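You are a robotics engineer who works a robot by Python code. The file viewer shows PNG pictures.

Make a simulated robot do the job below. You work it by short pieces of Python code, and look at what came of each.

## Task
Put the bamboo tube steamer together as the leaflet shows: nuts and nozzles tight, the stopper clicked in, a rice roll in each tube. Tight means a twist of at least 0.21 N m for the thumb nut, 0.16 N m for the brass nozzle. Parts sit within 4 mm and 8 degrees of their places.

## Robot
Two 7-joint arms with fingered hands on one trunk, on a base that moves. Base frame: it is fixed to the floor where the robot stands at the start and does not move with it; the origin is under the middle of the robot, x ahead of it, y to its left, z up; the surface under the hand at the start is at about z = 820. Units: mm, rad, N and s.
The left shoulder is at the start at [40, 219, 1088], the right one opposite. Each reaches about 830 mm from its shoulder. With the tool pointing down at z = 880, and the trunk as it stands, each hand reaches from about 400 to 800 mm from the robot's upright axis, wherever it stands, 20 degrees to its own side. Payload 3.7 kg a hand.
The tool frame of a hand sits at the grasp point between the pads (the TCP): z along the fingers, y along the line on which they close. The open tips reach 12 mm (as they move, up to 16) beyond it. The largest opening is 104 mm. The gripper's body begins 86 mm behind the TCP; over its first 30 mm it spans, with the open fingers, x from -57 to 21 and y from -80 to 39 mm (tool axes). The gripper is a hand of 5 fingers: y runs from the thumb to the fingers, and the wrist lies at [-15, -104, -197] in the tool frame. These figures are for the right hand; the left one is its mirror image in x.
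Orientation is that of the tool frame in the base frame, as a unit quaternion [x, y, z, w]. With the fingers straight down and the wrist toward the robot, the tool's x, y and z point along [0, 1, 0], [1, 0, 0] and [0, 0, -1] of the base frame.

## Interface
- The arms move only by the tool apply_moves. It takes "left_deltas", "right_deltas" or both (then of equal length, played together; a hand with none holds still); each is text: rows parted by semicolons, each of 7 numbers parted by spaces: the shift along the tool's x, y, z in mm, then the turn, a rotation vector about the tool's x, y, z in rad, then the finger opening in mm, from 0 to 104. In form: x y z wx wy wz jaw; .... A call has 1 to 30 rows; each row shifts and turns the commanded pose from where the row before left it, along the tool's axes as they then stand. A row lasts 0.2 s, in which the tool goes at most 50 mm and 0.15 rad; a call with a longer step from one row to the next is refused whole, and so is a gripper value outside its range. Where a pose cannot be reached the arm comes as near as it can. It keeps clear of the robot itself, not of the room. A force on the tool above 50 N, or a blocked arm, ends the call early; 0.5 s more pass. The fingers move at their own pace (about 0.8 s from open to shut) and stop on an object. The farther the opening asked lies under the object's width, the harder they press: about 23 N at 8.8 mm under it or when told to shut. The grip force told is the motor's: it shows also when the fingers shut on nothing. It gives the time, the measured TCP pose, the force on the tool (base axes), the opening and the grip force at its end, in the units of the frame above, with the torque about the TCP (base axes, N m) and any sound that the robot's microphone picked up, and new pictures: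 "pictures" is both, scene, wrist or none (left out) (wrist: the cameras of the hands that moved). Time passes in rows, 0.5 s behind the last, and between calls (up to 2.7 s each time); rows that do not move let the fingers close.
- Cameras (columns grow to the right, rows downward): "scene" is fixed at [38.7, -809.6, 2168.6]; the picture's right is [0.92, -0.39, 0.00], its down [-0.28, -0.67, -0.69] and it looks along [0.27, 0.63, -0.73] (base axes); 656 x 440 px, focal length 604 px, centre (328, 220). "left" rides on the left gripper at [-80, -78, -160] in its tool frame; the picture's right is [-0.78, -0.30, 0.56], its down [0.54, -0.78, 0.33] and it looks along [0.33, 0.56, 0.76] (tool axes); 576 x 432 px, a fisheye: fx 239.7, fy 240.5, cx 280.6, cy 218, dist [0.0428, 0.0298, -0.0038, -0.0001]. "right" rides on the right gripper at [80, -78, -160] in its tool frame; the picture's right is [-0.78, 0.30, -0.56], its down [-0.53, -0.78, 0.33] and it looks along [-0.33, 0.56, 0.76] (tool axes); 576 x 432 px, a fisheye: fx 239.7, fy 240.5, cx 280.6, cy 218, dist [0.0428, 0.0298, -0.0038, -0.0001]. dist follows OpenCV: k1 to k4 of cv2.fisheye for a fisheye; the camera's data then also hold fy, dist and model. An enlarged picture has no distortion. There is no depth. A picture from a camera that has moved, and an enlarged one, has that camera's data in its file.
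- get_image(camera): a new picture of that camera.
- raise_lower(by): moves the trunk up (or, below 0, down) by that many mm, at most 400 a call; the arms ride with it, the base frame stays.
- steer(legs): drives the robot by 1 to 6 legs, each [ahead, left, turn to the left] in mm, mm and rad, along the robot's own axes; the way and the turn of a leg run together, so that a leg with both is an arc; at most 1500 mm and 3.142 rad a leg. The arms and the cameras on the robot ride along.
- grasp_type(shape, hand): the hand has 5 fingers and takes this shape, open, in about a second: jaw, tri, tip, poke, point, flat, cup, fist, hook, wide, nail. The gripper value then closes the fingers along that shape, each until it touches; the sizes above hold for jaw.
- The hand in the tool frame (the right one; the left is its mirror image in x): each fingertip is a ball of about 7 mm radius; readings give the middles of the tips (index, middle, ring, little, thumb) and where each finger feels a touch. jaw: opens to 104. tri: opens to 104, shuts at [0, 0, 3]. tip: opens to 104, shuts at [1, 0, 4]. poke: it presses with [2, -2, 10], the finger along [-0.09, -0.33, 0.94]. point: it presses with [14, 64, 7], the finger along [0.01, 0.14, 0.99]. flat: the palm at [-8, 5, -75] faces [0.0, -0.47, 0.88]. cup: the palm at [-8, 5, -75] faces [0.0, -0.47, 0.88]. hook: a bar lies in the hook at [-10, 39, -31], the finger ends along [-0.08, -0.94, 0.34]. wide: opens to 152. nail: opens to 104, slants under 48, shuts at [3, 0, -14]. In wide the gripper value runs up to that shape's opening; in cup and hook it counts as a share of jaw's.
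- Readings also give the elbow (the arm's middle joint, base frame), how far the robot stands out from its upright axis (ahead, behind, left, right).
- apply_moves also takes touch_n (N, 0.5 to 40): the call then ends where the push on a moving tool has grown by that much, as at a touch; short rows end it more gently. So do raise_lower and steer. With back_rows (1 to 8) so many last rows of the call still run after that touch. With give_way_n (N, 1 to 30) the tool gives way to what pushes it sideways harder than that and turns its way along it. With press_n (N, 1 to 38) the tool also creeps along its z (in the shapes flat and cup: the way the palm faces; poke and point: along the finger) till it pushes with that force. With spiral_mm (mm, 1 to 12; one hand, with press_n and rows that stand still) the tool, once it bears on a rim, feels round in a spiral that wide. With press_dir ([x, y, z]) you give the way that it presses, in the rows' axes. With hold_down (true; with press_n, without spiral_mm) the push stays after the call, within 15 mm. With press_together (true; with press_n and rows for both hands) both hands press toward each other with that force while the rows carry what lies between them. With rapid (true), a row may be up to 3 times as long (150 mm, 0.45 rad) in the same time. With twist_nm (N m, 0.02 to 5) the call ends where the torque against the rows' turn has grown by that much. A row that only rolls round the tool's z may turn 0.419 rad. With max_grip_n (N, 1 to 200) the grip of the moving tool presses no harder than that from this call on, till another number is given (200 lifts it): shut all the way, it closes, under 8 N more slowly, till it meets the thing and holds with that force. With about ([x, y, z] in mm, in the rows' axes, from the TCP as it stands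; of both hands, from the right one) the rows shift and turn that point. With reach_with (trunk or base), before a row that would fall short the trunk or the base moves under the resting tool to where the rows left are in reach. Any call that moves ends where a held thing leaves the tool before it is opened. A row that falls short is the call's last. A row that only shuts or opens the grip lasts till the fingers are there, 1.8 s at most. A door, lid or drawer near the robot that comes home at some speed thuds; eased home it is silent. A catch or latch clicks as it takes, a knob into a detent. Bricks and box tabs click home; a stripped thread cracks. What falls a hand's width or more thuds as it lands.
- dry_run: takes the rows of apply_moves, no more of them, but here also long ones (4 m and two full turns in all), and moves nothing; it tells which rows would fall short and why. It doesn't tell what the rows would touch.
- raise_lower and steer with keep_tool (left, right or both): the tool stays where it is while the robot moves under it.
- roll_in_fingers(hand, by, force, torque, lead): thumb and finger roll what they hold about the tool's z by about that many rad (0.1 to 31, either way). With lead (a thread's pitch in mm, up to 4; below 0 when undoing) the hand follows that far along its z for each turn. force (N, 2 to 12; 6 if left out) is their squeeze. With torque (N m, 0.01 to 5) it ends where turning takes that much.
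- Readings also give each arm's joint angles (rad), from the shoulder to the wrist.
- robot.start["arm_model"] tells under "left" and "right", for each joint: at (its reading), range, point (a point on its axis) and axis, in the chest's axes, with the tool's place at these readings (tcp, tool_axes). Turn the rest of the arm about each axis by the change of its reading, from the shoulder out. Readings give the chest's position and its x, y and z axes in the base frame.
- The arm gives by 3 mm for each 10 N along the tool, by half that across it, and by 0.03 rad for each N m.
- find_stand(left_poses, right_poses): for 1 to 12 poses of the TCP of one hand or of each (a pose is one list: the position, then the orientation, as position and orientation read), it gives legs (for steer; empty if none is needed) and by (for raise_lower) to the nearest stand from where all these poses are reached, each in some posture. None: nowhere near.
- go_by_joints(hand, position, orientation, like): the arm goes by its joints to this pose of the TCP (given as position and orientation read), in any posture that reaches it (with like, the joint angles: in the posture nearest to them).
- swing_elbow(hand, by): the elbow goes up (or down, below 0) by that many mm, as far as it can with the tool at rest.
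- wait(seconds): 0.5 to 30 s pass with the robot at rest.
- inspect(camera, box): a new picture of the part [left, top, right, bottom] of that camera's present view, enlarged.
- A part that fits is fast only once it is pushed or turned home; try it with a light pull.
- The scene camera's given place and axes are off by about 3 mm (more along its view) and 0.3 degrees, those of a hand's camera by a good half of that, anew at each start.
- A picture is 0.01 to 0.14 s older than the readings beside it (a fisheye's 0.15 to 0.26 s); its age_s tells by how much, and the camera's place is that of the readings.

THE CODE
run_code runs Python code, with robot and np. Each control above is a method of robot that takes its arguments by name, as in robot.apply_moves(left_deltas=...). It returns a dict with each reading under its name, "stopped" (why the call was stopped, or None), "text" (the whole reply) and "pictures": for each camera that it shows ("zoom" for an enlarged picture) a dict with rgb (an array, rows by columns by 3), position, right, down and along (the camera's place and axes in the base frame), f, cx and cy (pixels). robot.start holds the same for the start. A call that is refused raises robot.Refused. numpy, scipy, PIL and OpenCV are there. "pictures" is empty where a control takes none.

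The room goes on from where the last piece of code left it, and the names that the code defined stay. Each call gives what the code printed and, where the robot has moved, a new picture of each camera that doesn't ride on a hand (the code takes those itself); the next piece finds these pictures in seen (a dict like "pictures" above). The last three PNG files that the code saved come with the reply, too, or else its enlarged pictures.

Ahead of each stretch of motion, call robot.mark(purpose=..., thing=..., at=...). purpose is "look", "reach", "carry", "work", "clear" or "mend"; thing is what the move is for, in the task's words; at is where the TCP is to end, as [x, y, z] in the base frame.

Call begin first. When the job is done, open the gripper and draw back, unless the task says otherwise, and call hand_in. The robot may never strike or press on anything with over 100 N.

Request:
begin()

```text
The code runs in /workdir/runs/start0.
time_s: 0.0
left_position: [381.3, 433.0, 1100.2]
left_orientation: [0.706, 0.708, 0.0, -0.001]
left_ft_force: [0.1, -0.4, 0.0]
left_wrist_torque: [0.0, 0.02, 0.03]
left_gripper_width: 103.8
left_grasp_force: 0.1
left_shape: jaw
left_fingertips: [[-4.9, 58.5, 3.1], [10.6, 59.5, 4.8], [28.4, 59.8, -0.2], [43.1, 57.5, -18.5], [0.3, -58.8, 1.7]]
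left_joint angles: [0.173, 1.681, 0.485, 1.892, 1.665, -1.55, 0.37]
left_elbow: [51.5, 531.7, 1134.0]
right_position: [424.8, 37.0, 1146.2]
right_orientation: [0.707, 0.707, 0.0, 0.0]
right_ft_force: [0.7, -0.2, -0.3]
right_wrist_torque: [-0.01, 0.01, -0.04]
right_gripper_width: 103.6
right_grasp_force: 0.0
right_shape: jaw
right_fingertips: [[5.7, 57.8, 3.2], [-10.9, 58.1, 4.2], [-27.6, 59.2, 0.1], [-43.2, 56.8, -18.7], [0.0, -59.4, 1.5]]
right_joint angles: [2.087, 0.18, -1.297, 1.627, -1.688, 1.826, -1.726]
right_elbow: [313.7, -258.3, 1248.3]
trunk travel left (down, up): [-325.0, 146.0]
robot x, y, heading: [-1.6, -2.4, -0.003]
stands out: [501.0, 387.0, 601.0, 317.0]
chest position: [1.3, 2.6, 1086.7]
chest axes: [[1.0, 0.0, -0.0009], [0.0, 1.0, -0.0022], [0.0009, 0.0022, 1.0]]
at 0 s; pictures: scene
```

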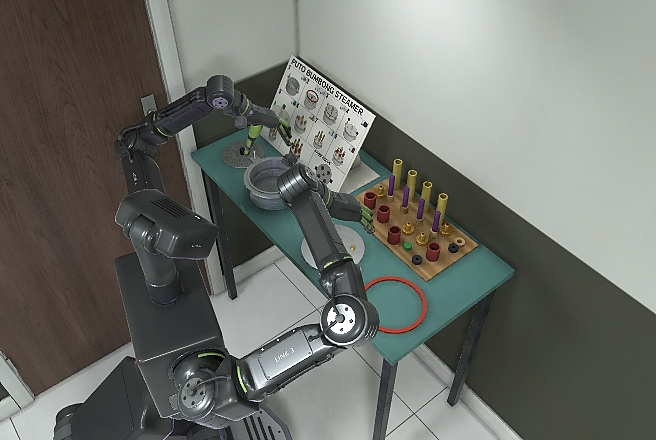

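```python
from PIL import Image
import json
def save(p,name,scale=1):
    im=Image.fromarray(p['rgb'])
    if scale!=1: im=im.resize((int(im.width*scale),int(im.height*scale)),Image.LANCZOS)
    im.save(name)
print(robot.start.keys())
print(robot.start['arm_model'])
r=robot.inspect(camera='scene',box=[260,45,385,200])
print(r['text'])
z=r['pictures']['zoom']; print({k:v for k,v in z.items() if k!='rgb'}, z['rgb'].shape)
save(z,'a.png')
L=robot.get_image(camera='left'); R=robot.get_image(camera='right')
print(L['text'])
pl=L['pictures']['left']; pr=R['pictures']['right']
print({k:v for k,v in pl.items() if k!='rgb'})
save(pl,'b.png',2); save(pr,'c.png',2)
```

```text
dict_keys(['stopped', 'text', 'time_s', 'left_position', 'left_orientation', 'left_ft_force', 'left_wrist_torque', 'left_gripper_width', 'left_grasp_force', 'left_shape', 'left_fingertips', 'left_joint angles', 'left_elbow', 'right_position', 'right_orientation', 'right_ft_force', 'right_wrist_torque', 'right_gripper_width', 'right_grasp_force', 'right_shape', 'right_fingertips', 'right_joint angles', 'right_elbow', 'trunk travel left (down, up)', 'robot x, y, heading', 'stands out', 'chest position', 'chest axes', 'pictures', 'arm_model'])
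{'left': {'at': [0.17244, 1.68093, 0.48485, 1.89194, 1.66522, -1.54915, 0.37071], 'range': [[-1.15192, 2.96706], [-0.40143, 2.56563], [-2.56563, 2.56563], [0.03491, 2.51327], [-2.86234, 2.86234], [-2.00713, 2.00713], [-3.00197, 3.00197]], 'point': [[39.0, 148.3, 0.9], [39.0, 216.8, 1.1], [37.2, 311.4, 11.6], [48.9, 531.0, 48.3], [124.4, 515.4, 105.1], [275.2, 443.1, 213.1], [308.3, 443.2, 169.2]], 'axis': [[0.0, -1.0, -0.0022], [0.985, -0.0004, 0.1724], [0.019, -0.9937, -0.1104], [0.6107, 0.099, -0.7857], [-0.7572, 0.3634, -0.5427], [-0.2884, -0.9315, -0.2215], [-0.6023, -0.0034, 0.7982]], 'slides': [False, False, False, False, False, False, False], 'tcp': [379.8, 428.8, 15.9], 'tool_axes': [[-0.0009, 1.0, 0.0035], [1.0, 0.0009, 0.0006], [0.0006, 0.0035, -1.0]]}, 'right': {'at': [2.08776, 0.18012, -1.29661, 1.62717, -1.68704, 1.82561, -1.72596], 'range': [[-1.15192, 2.96706], [-0.40143, 2.56563], [-2.56563, 2.56563], [0.03491, 2.51327], [-2.86234, 2.86234], [-2.00713, 2.00713], [-3.00197, 3.00197]], 'point': [[39.0, -153.0, 0.3], [39.0, -221.5, 0.1], [120.4, -238.6, 46.5], [310.5, -259.7, 161.0], [324.5, -172.8, 198.7], [318.1, 17.4, 257.3], [351.2, 17.5, 213.4]], 'axis': [[0.0, -1.0, -0.0022], [0.495, 0.0019, -0.8689], [0.8548, -0.1802, 0.4866], [-0.5187, -0.2681, 0.8118], [-0.0324, 0.955, 0.2947], [-0.7885, 0.1568, -0.5948], [0.6026, 0.0027, -0.7981]], 'slides': [False, False, False, False, False, False, False], 'tcp': [422.7, 33.1, 60.2], 'tool_axes': [[0.0002, 1.0, 0.0036], [1.0, -0.0002, 0.0009], [0.0009, 0.0036, -1.0]]}}
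2.84 times; it has an f, cx and cy of its own
{'position': array([  38.7, -809.6, 2168.6]), 'right': array([ 0.9209, -0.3898,  0.    ]), 'down': array([-0.2828, -0.6681, -0.6882]), 'along': array([ 0.2683,  0.6338, -0.7255]), 'f': 1715.8, 'cx': 343.6, 'cy': 496.8, 'age_s': 0.076} (440, 656, 3)
taken
{'position': array([ 304.8,  354. , 1260. ]), 'right': array([-0.2967, -0.7763, -0.5561]), 'down': array([-0.777 ,  0.5348, -0.332 ]), 'along': array([ 0.5552,  0.3336, -0.7619]), 'f': 239.7, 'cx': 280.6, 'cy': 218.0, 'fy': 240.5, 'dist': array([ 0.0428,  0.0298, -0.0038, -0.0001]), 'model': 'fisheye', 'age_s': 0.228}
at 0 s; pictures: a.png, b.png, c.png
```

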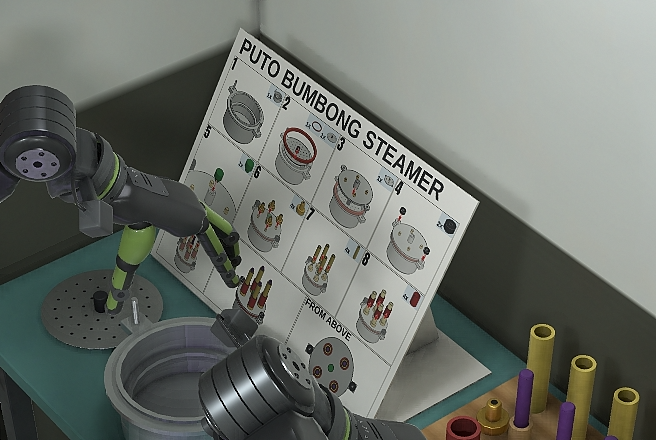

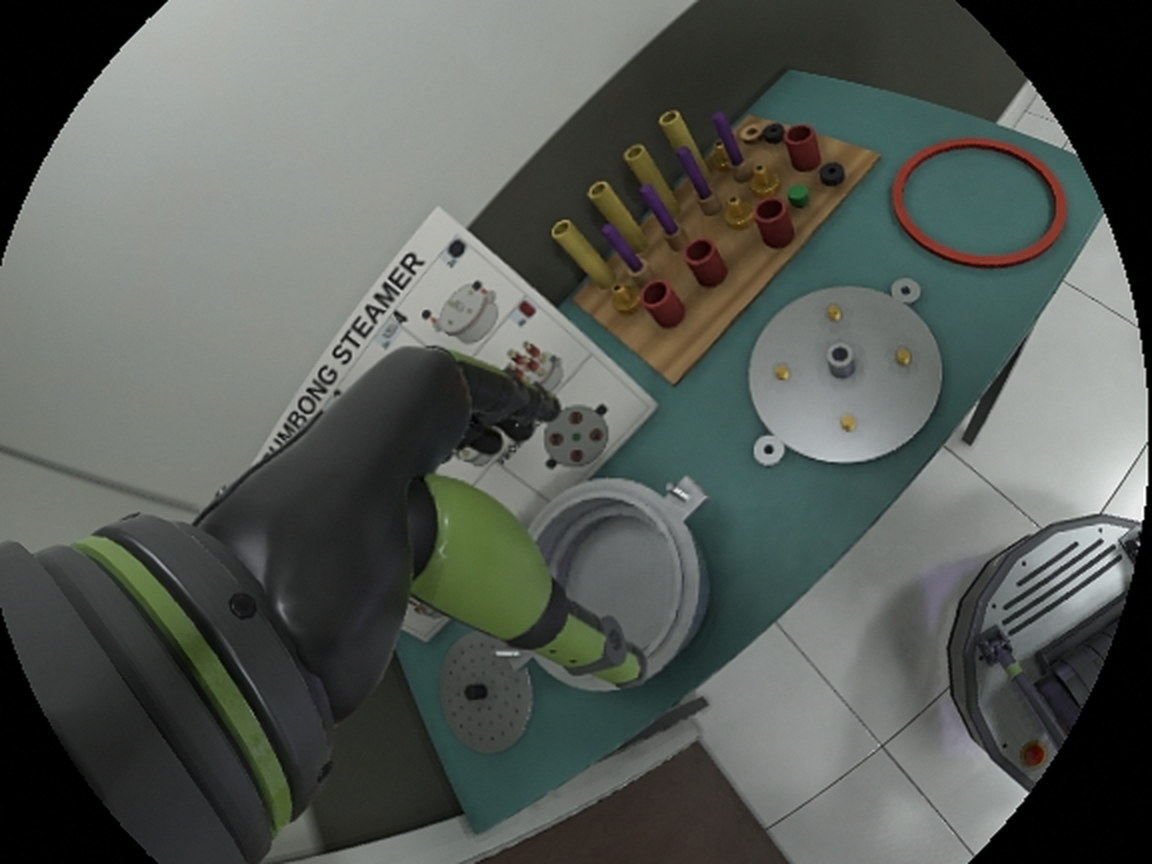

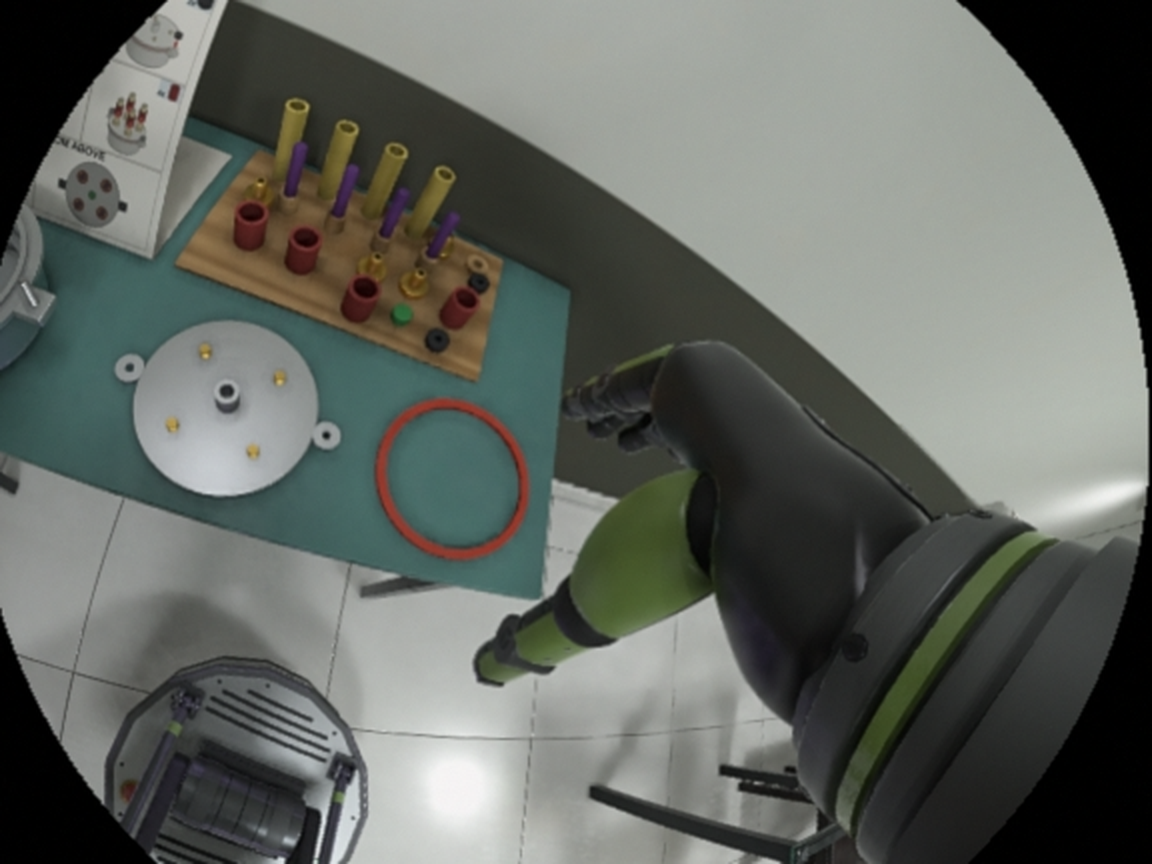

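```python
def zoom(cam,box,name=None,scale=1):
    r=robot.inspect(camera=cam,box=box); z=r['pictures']['zoom']
    if name: save(z,name,scale)
    return z
z1=zoom('scene',[275,60,350,130],'a.png',2)
z2=zoom('scene',[310,85,380,155],'b.png',2)
z3=zoom('scene',[262,100,360,185],'c.png',2)
```

```text
at 0 s; pictures: a.png, b.png, c.png
```

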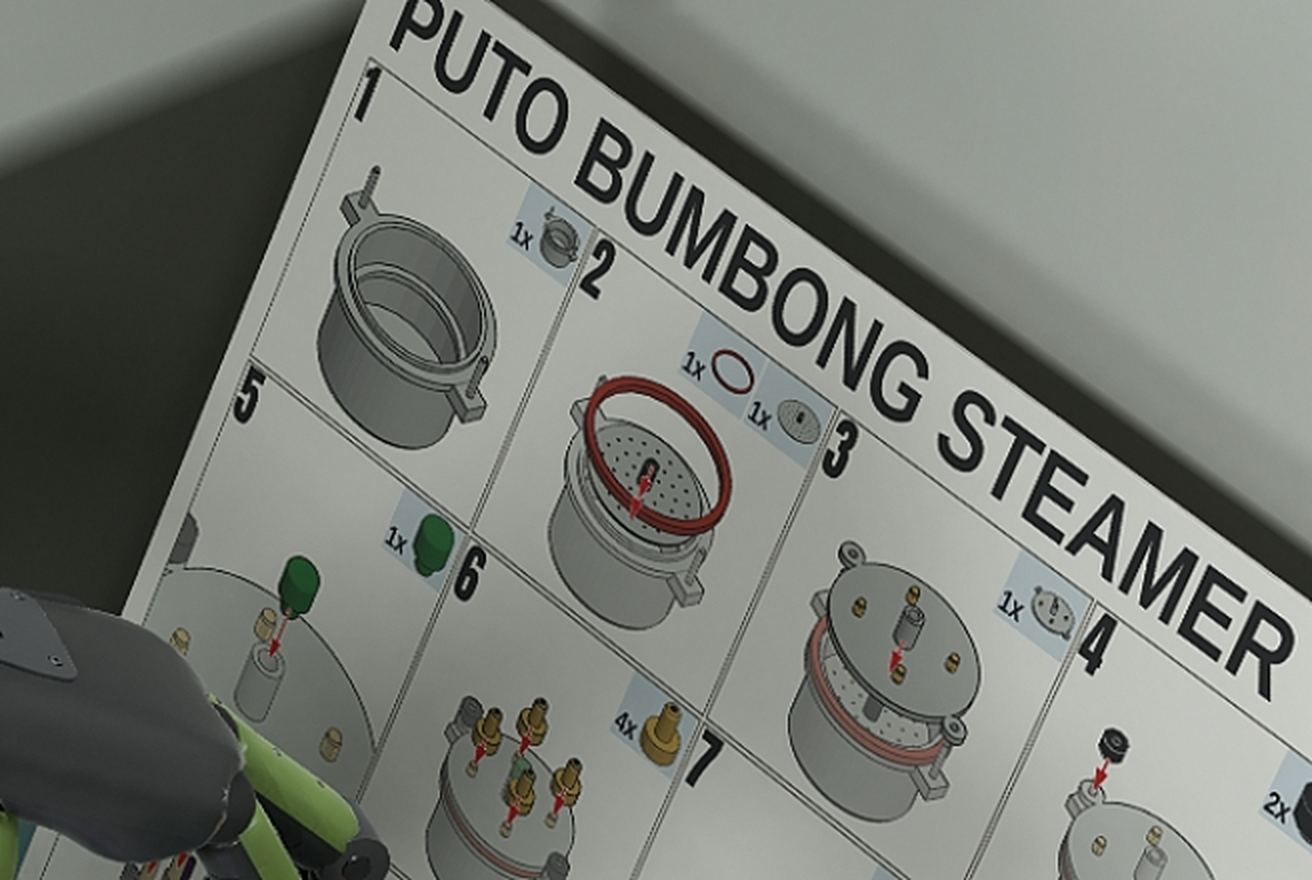

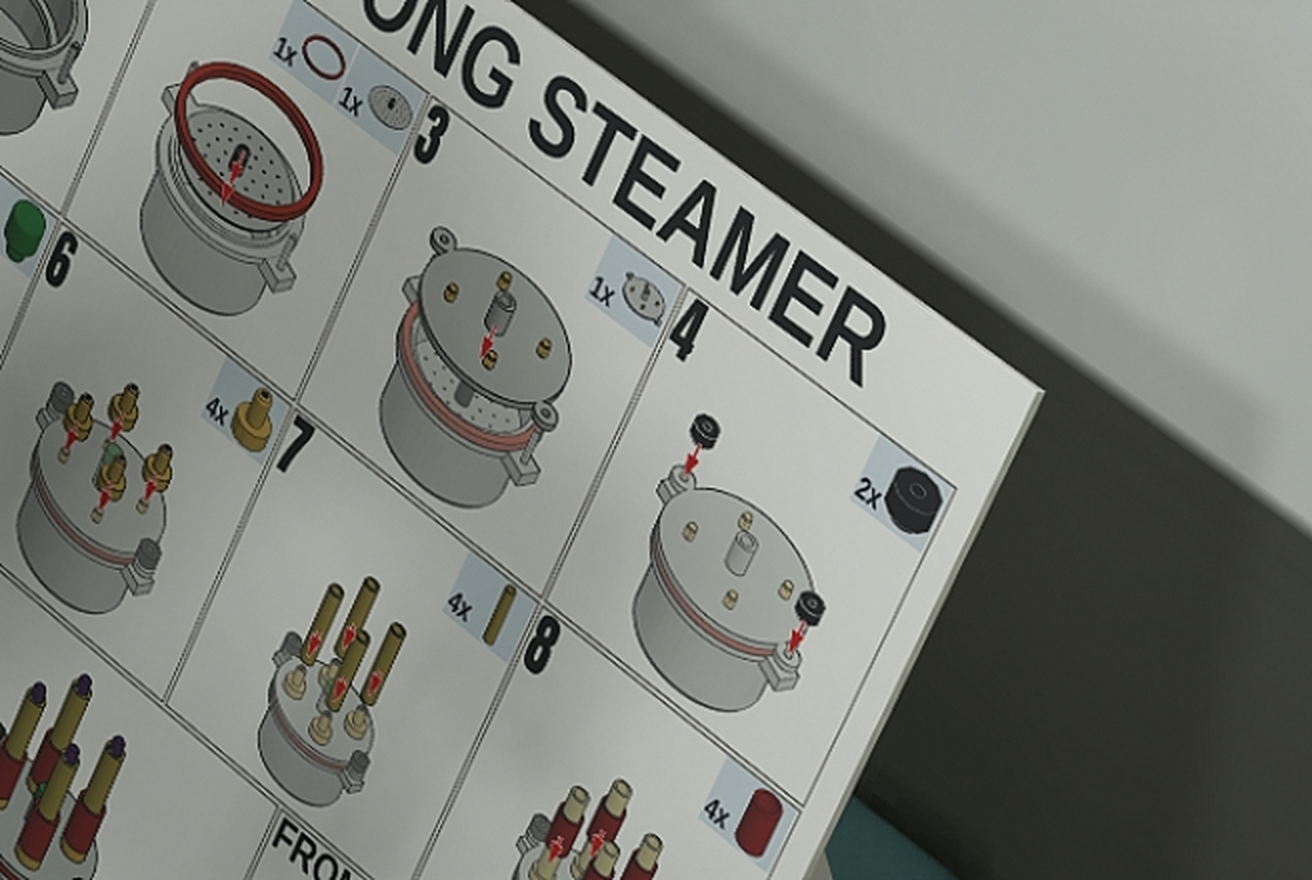

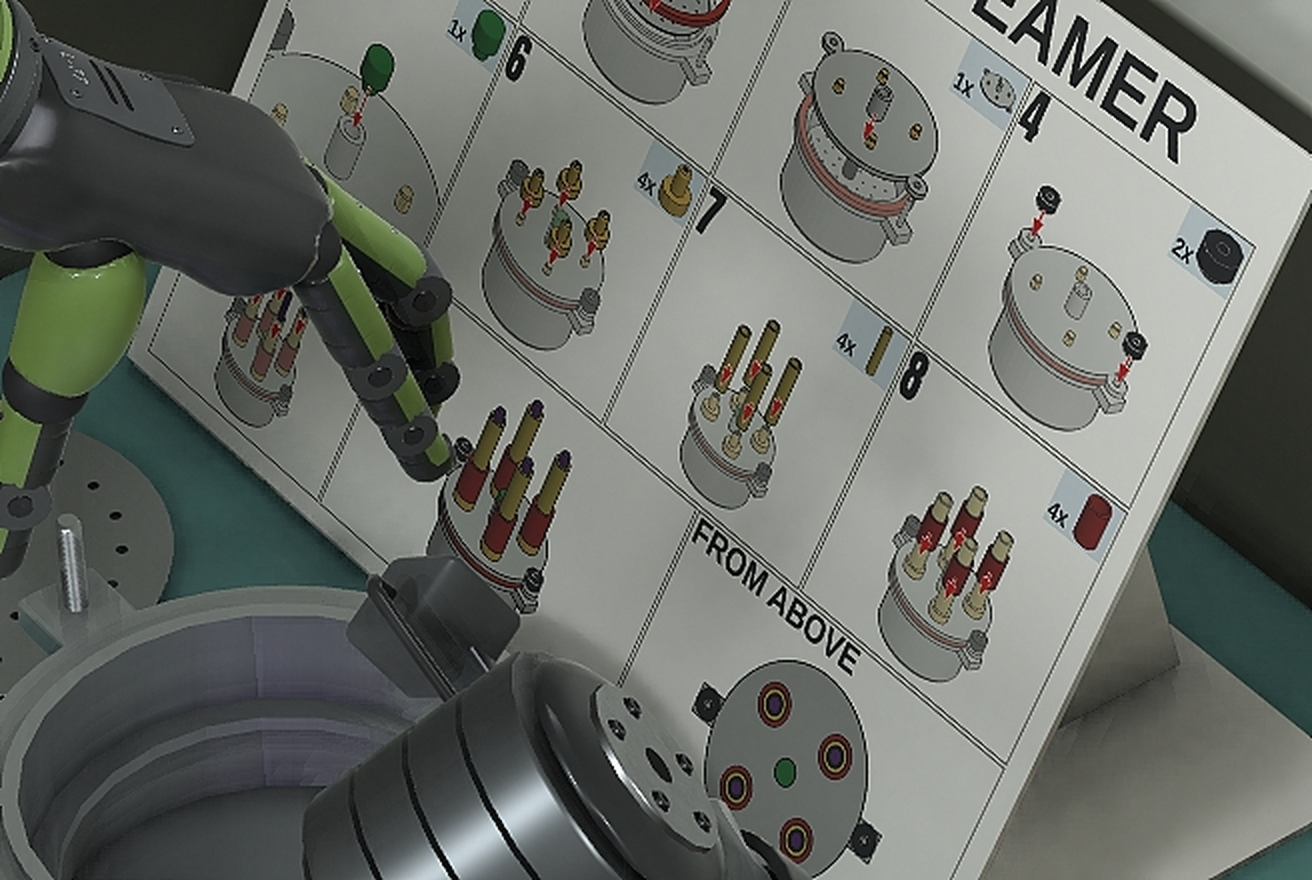

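```python
S0=robot.get_image(camera='scene')['pictures']['scene']
zs_tray=zoom('scene',[350,150,485,285],'a.png',2)
zs_tray1=zoom('scene',[390,215,480,280],'b.png',2)
zs_tray2=zoom('scene',[355,155,455,240],'c.png',2)
```

```text
at 0 s; pictures: a.png, b.png, c.png
```

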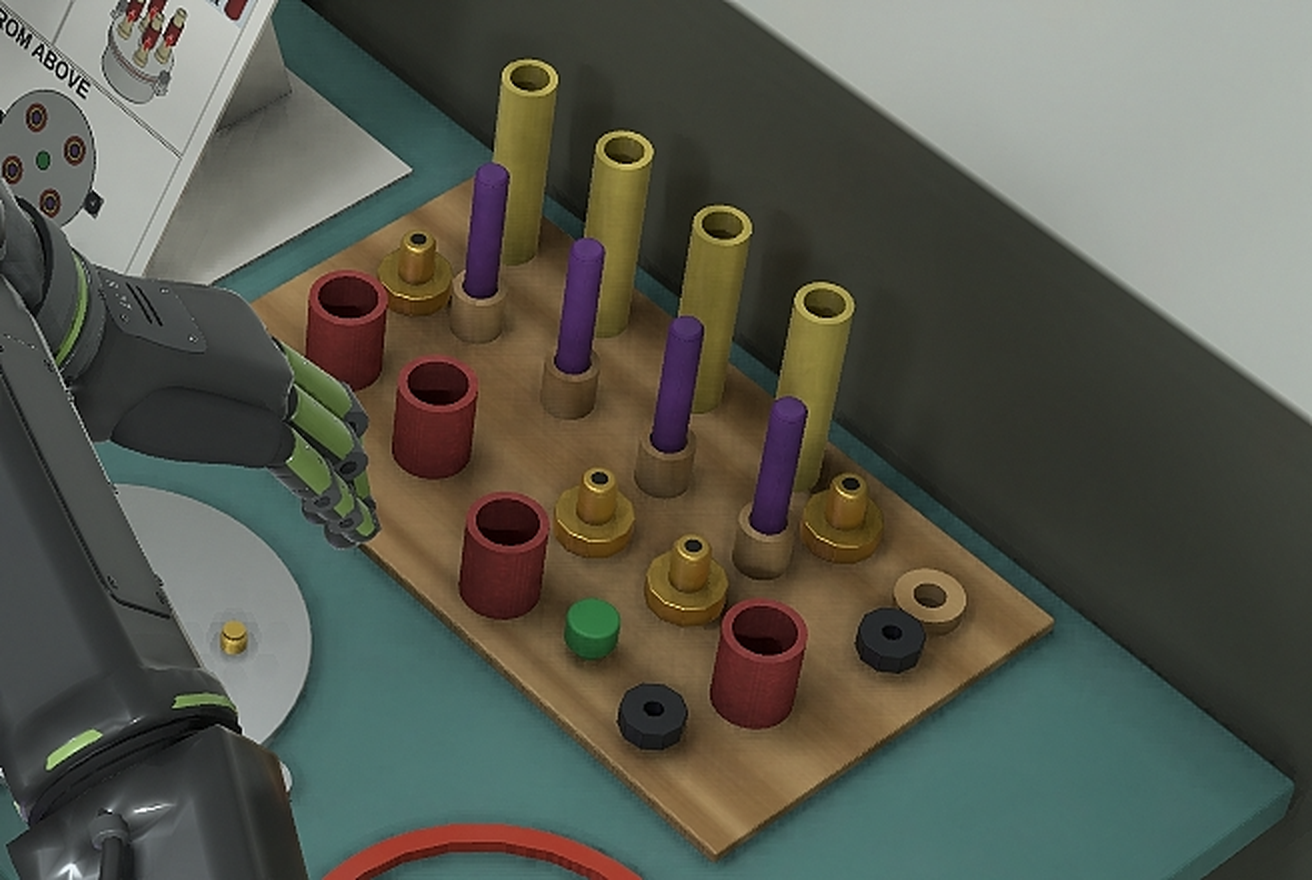

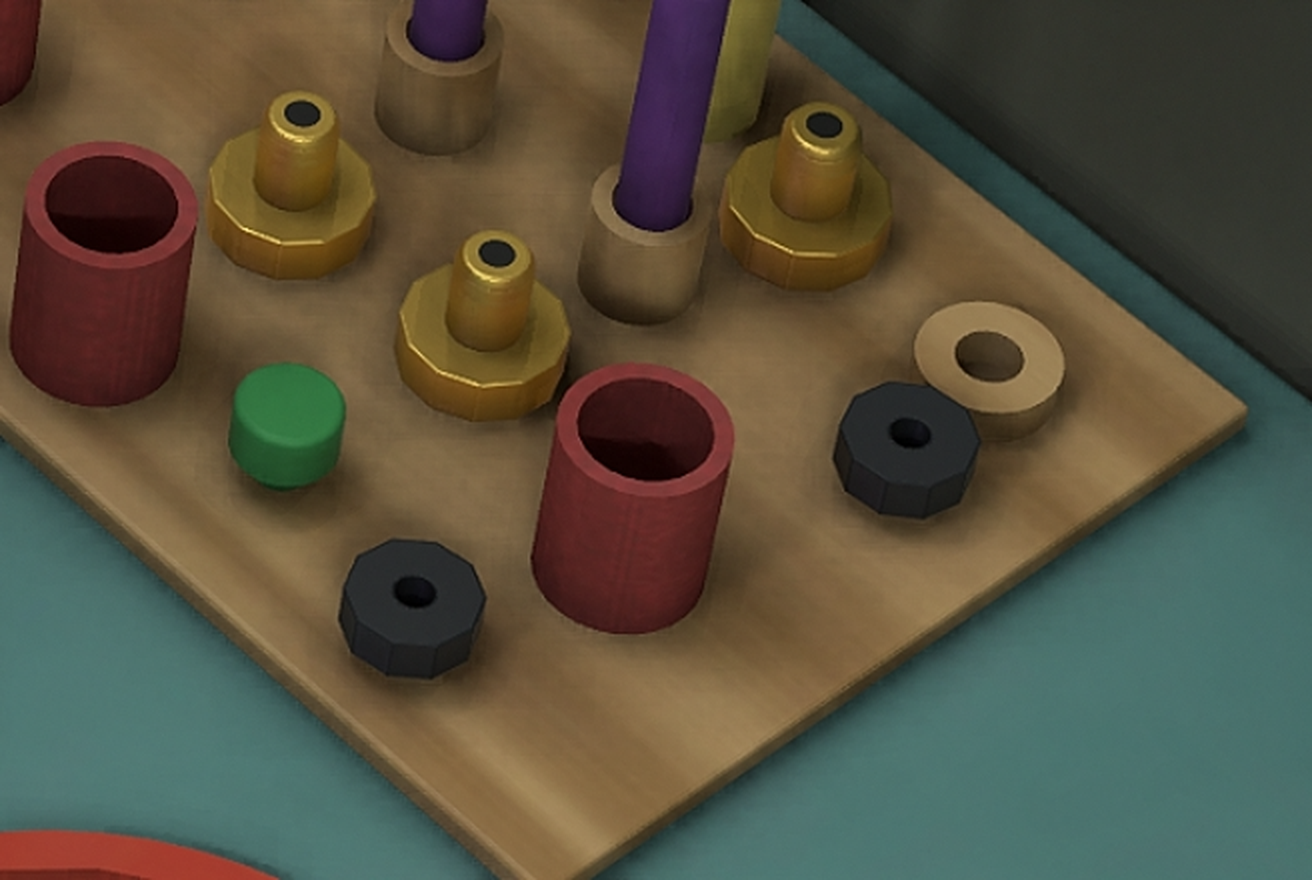

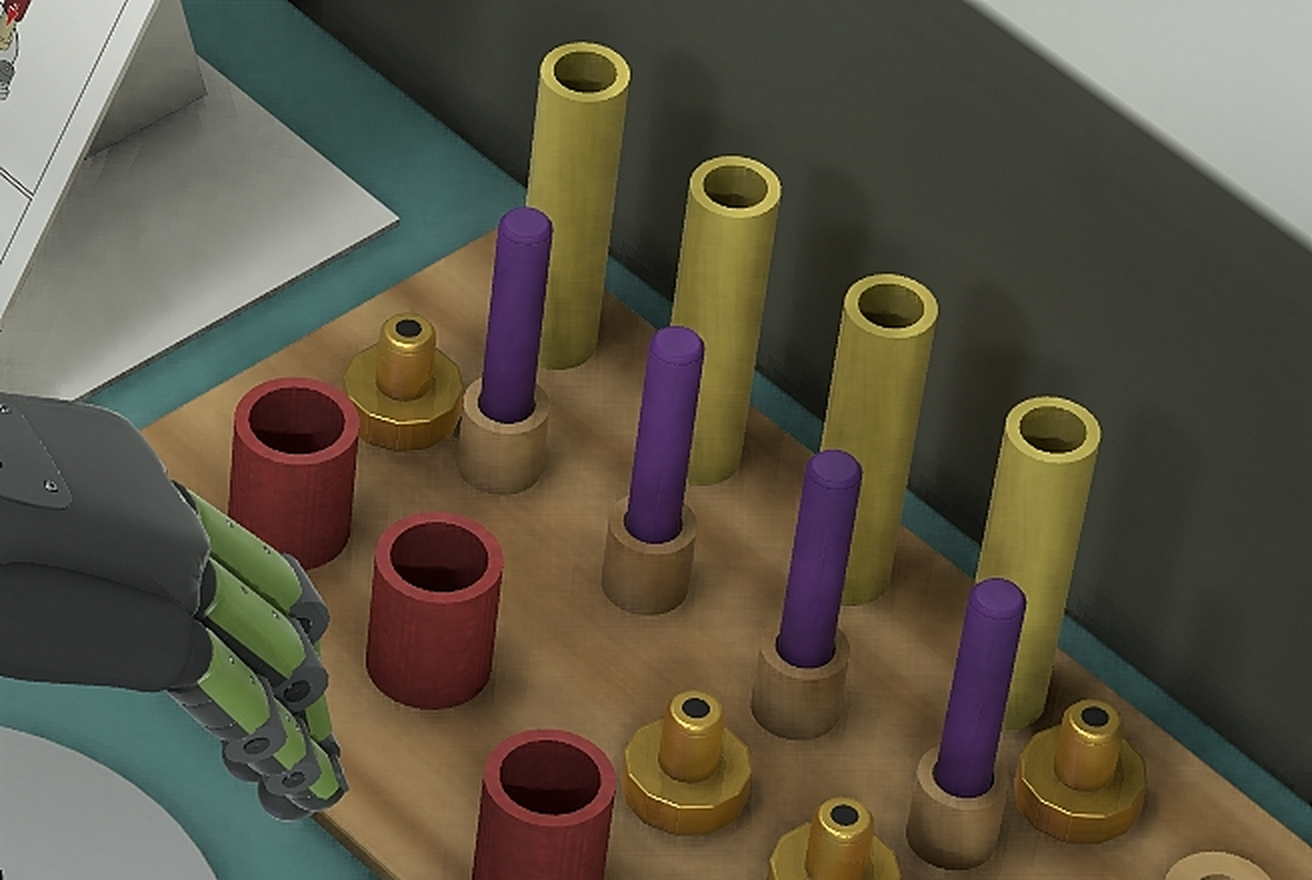

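```python
zs_pot=zoom('scene',[215,135,305,215],'a.png',2)
zs_gask=zoom('scene',[340,265,440,340],'b.png',2)
zs_lid=zoom('scene',[290,210,380,280],'c.png',2)
```

```text
at 0 s; pictures: a.png, b.png, c.png
```

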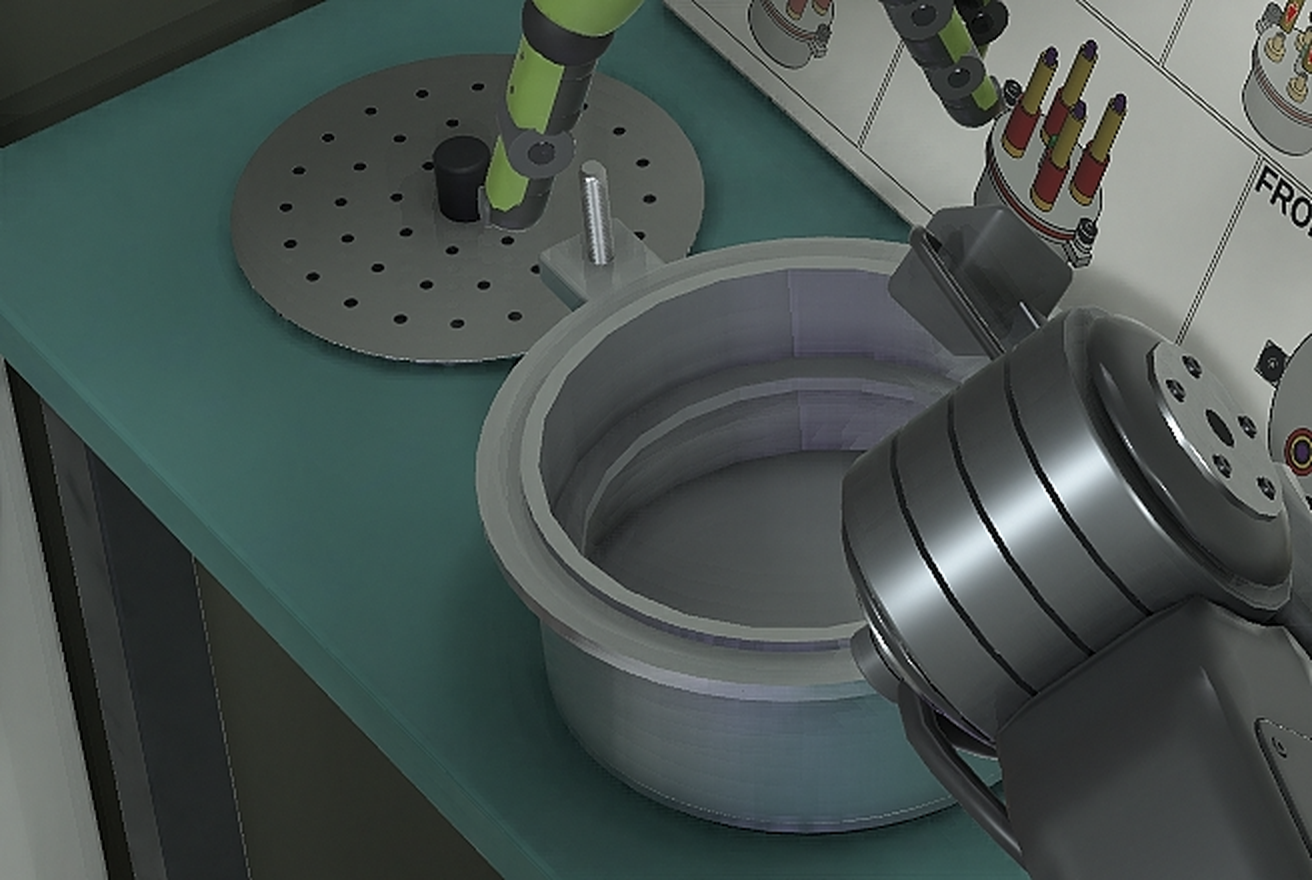

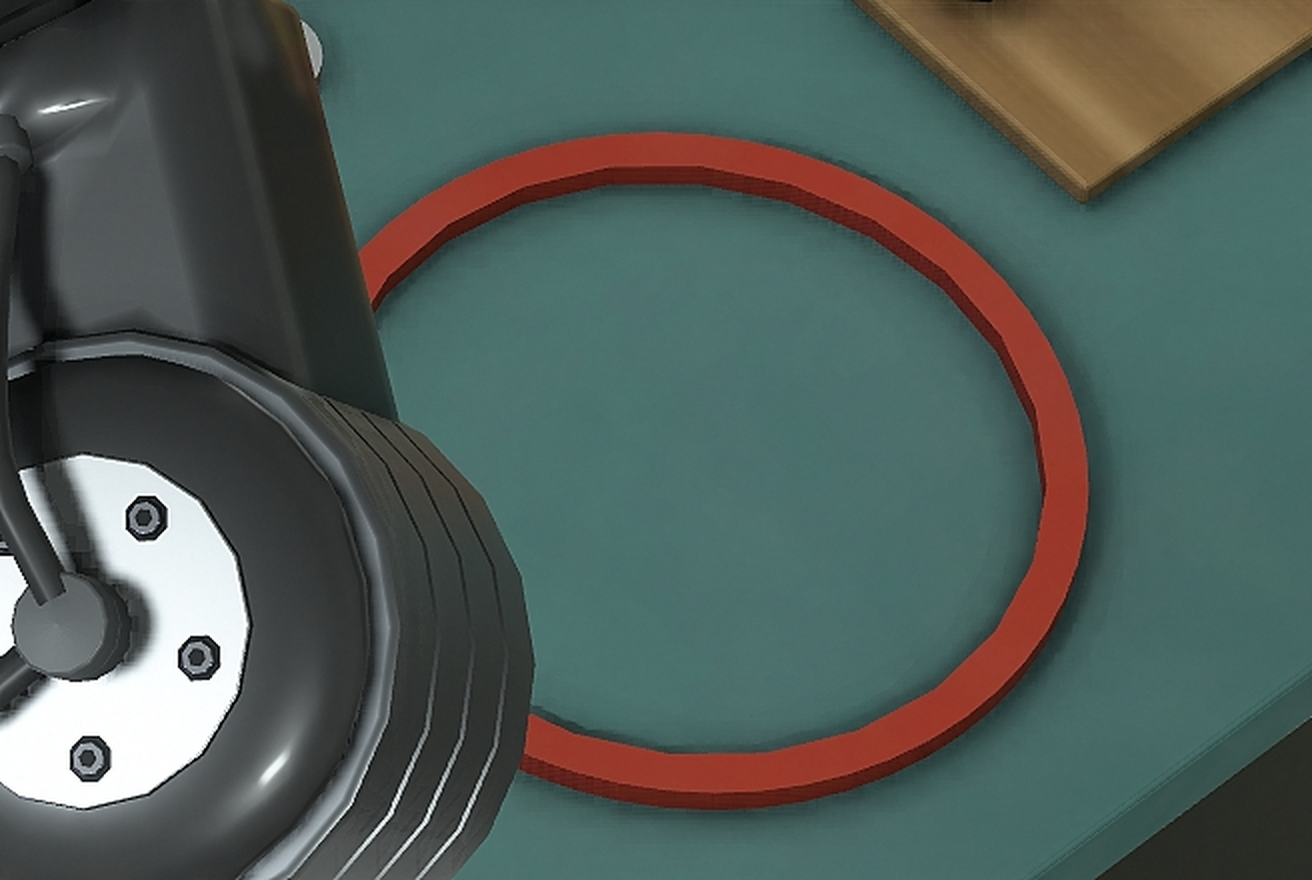

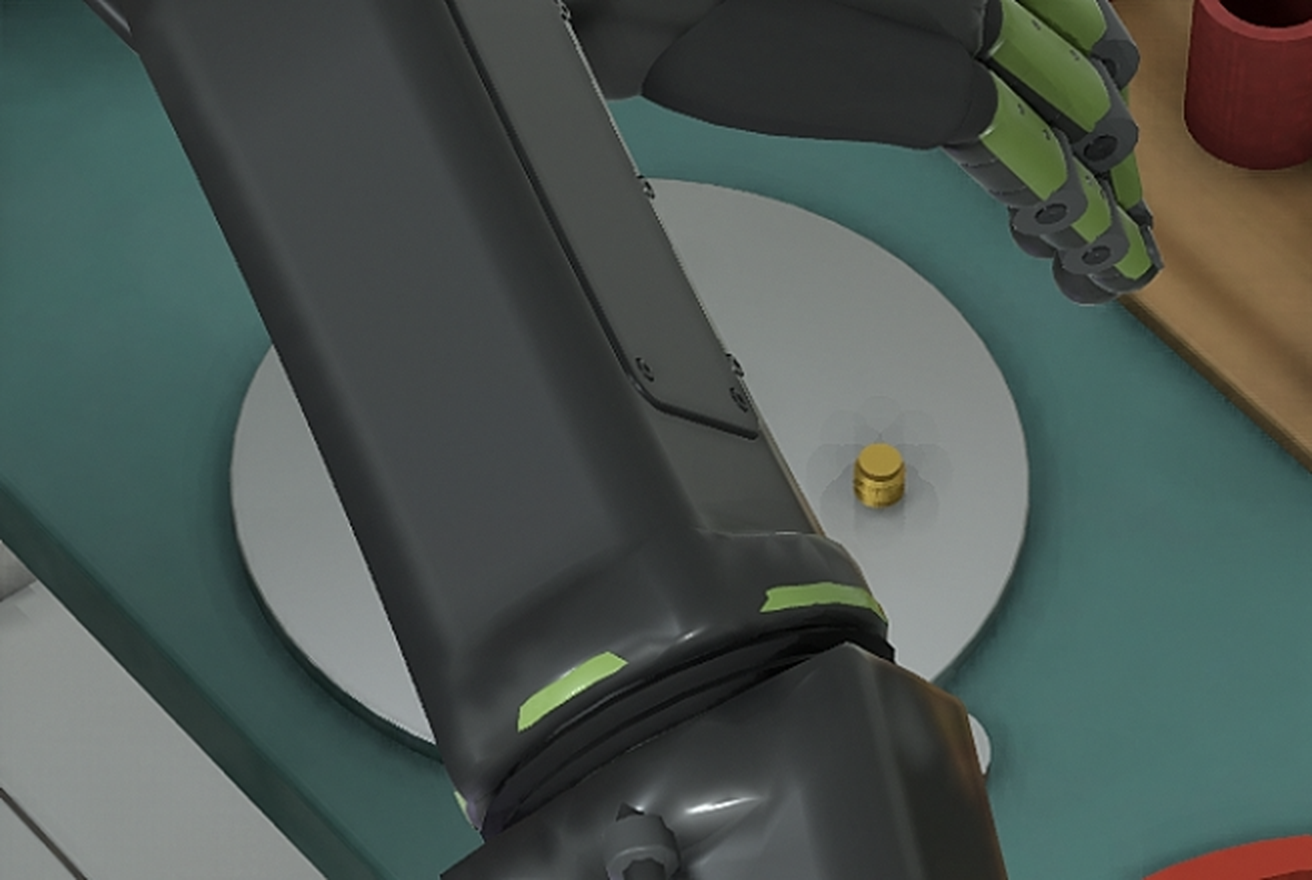

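```python
zl_pot=zoom('left',[210,225,370,385],'a.png',2)
zr_lid=zoom('right',[50,150,180,255],'b.png',2)
zr_tray=zoom('right',[85,40,260,195],'c.png',2)
print({k:v for k,v in zl_pot.items() if k!='rgb'},zl_pot['rgb'].shape)
```

```text
{'position': array([ 304.8,  354. , 1260. ]), 'right': array([-0.2967, -0.7763, -0.5561]), 'down': array([-0.777 ,  0.5348, -0.332 ]), 'along': array([ 0.5552,  0.3336, -0.7619]), 'f': 709.7, 'cx': 251.9, 'cy': -21.0, 'age_s': 0.228} (576, 576, 3)
at 0 s; pictures: a.png, b.png, c.png
```

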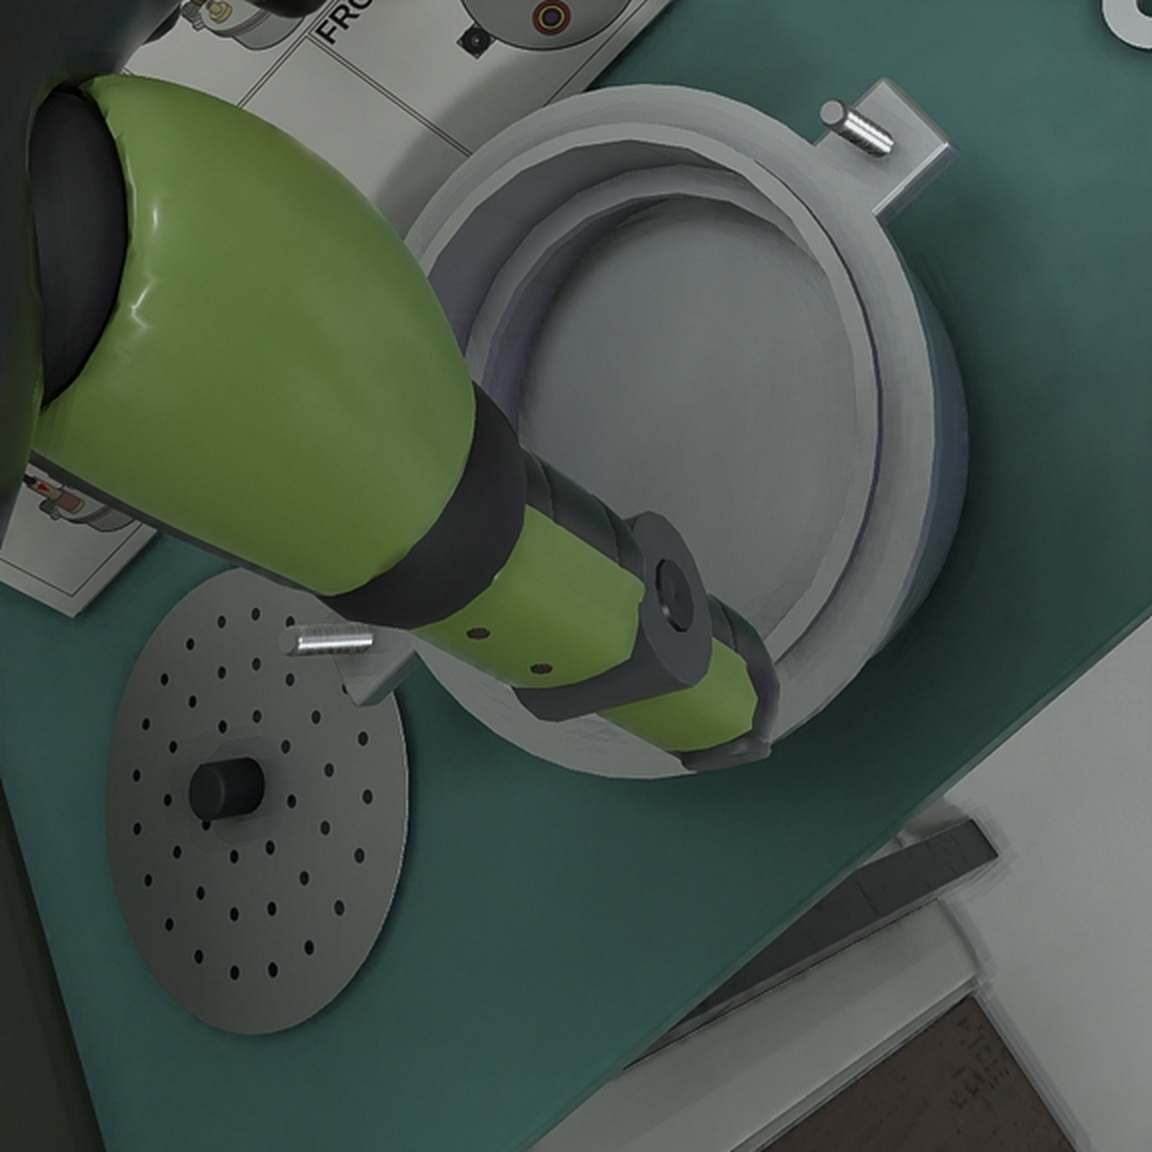

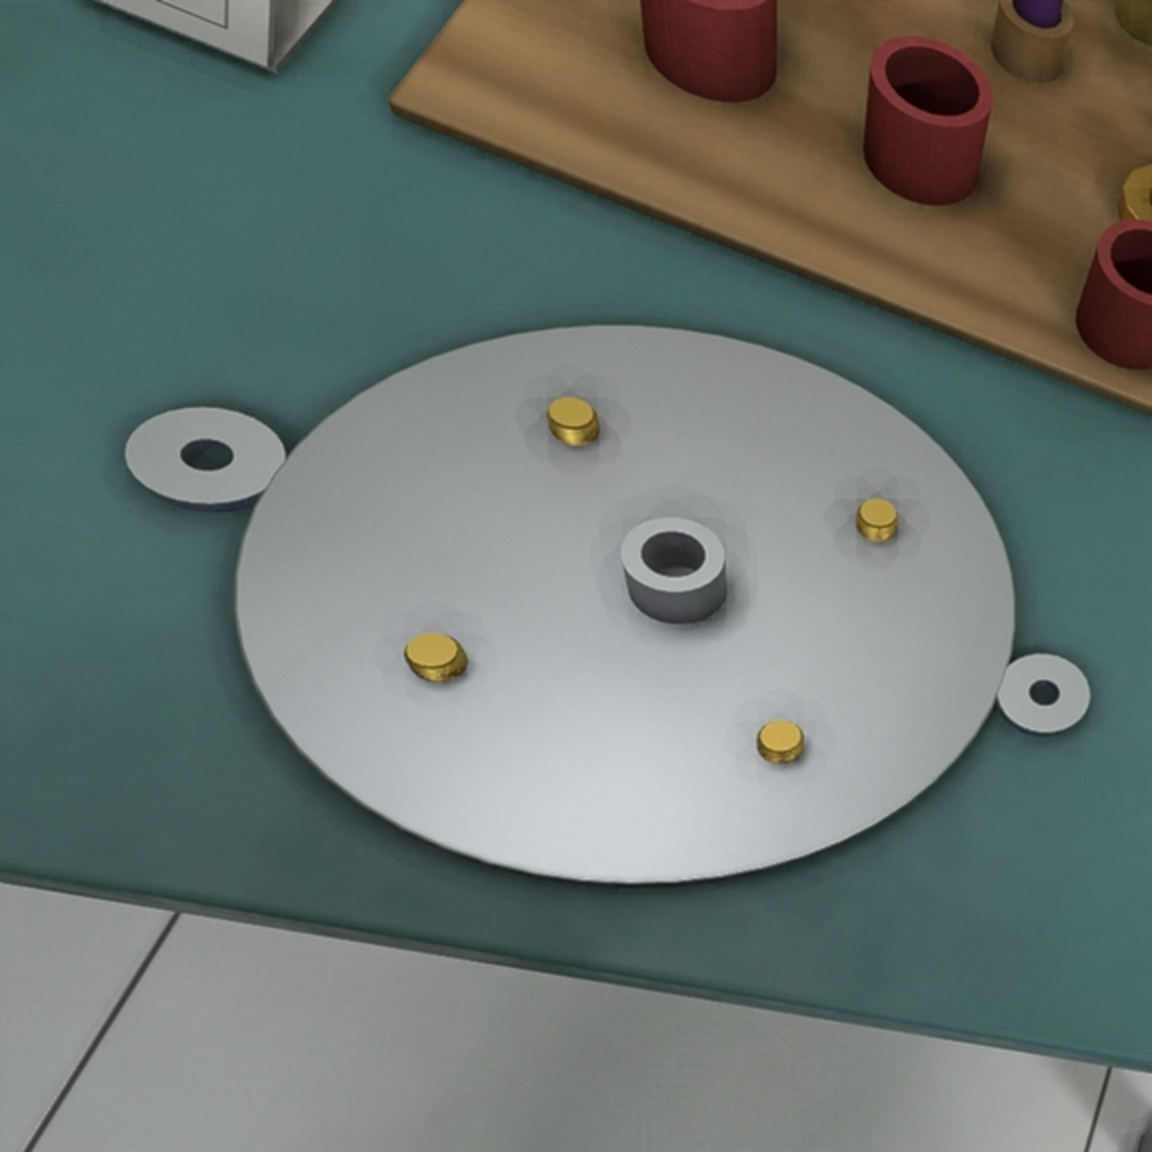

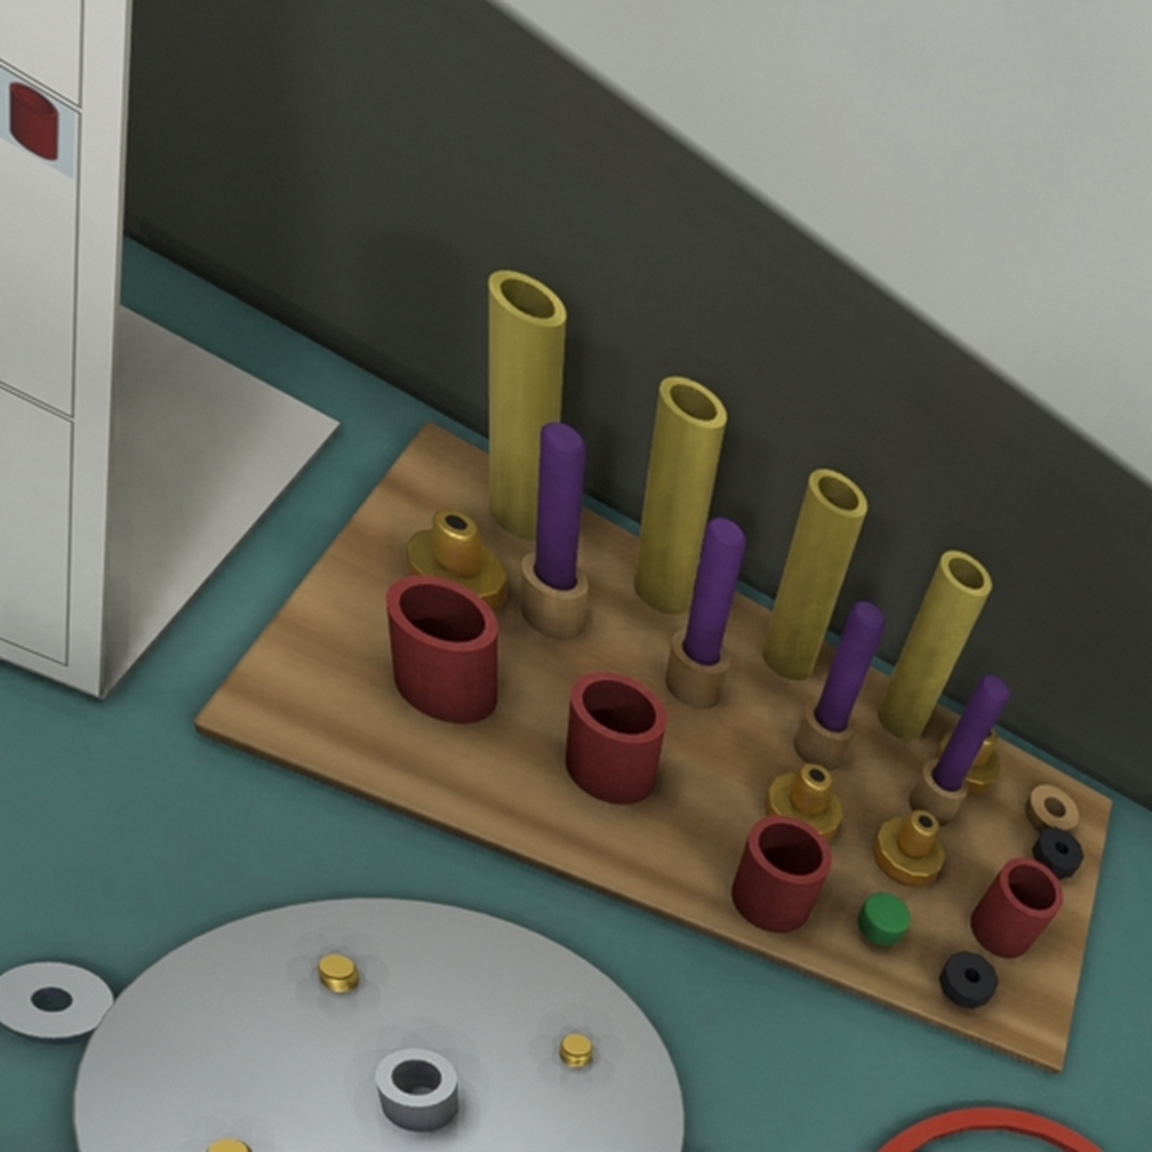

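```python
import cv2
from scipy.spatial.transform import Rotation as Rot
from scipy.optimize import least_squares
from scipy import ndimage as ndi
np.set_printoptions(precision=2,suppress=True,linewidth=160)
def Rcam(p):
    M=np.array([p['right'],p['down'],p['along']],float).T
    U,_,Vt=np.linalg.svd(M); return U@Vt
def ray(p,u,v):
    if p.get('model')=='fisheye':
        K=np.array([[p['f'],0,p['cx']],[0,p['fy'],p['cy']],[0,0,1]])
        xy=cv2.fisheye.undistortPoints(np.array([[[u,v]]],float),K,np.array(p['dist'],float))[0,0]
    else:
        xy=[(u-p['cx'])/p['f'],(v-p['cy'])/p['f']]
    d=Rcam(p)@np.array([xy[0],xy[1],1.]); return np.array(p['position'],float),d/np.linalg.norm(d)
def proj(p,P):
    P=np.atleast_2d(np.array(P,float)); Q=(P-p['position'])@Rcam(p)
    if p.get('model')=='fisheye':
        r=np.hypot(Q[:,0],Q[:,1]); th=np.arctan2(r,Q[:,2]); k=p['dist']
        td=th*(1+k[0]*th**2+k[1]*th**4+k[2]*th**6+k[3]*th**8)
        return np.c_[p['cx']+p['f']*td*Q[:,0]/r,p['cy']+p['fy']*td*Q[:,1]/r]
    return np.c_[p['cx']+p['f']*Q[:,0]/Q[:,2],p['cy']+p['f']*Q[:,1]/Q[:,2]]
def atz(p,u,v,z):
    o,d=ray(p,u,v); return o+d*(z-o[2])/d[2]
def tri(obs):
    A=np.zeros((3,3));b=np.zeros(3); rs=[ray(*o) for o in obs]
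    for o,d in rs:
        M=np.eye(3)-np.outer(d,d);A+=M;b+=M@o
    P=np.linalg.solve(A,b)
    return P,[round(float(np.linalg.norm(np.cross(P-o,d))),2) for o,d in rs]
def h(p,u,v,s=2): return (p,(u+0.5)/s-0.5,(v+0.5)/s-0.5)
zl_tray=zoom('left',[270,45,445,195],'a.png',2)
zl_lid=zoom('left',[365,125,480,245],'b.png',2)
zr_gask=zoom('right',[180,190,275,290],'c.png',2)
```

```text
at 0 s; pictures: a.png, b.png, c.png
```

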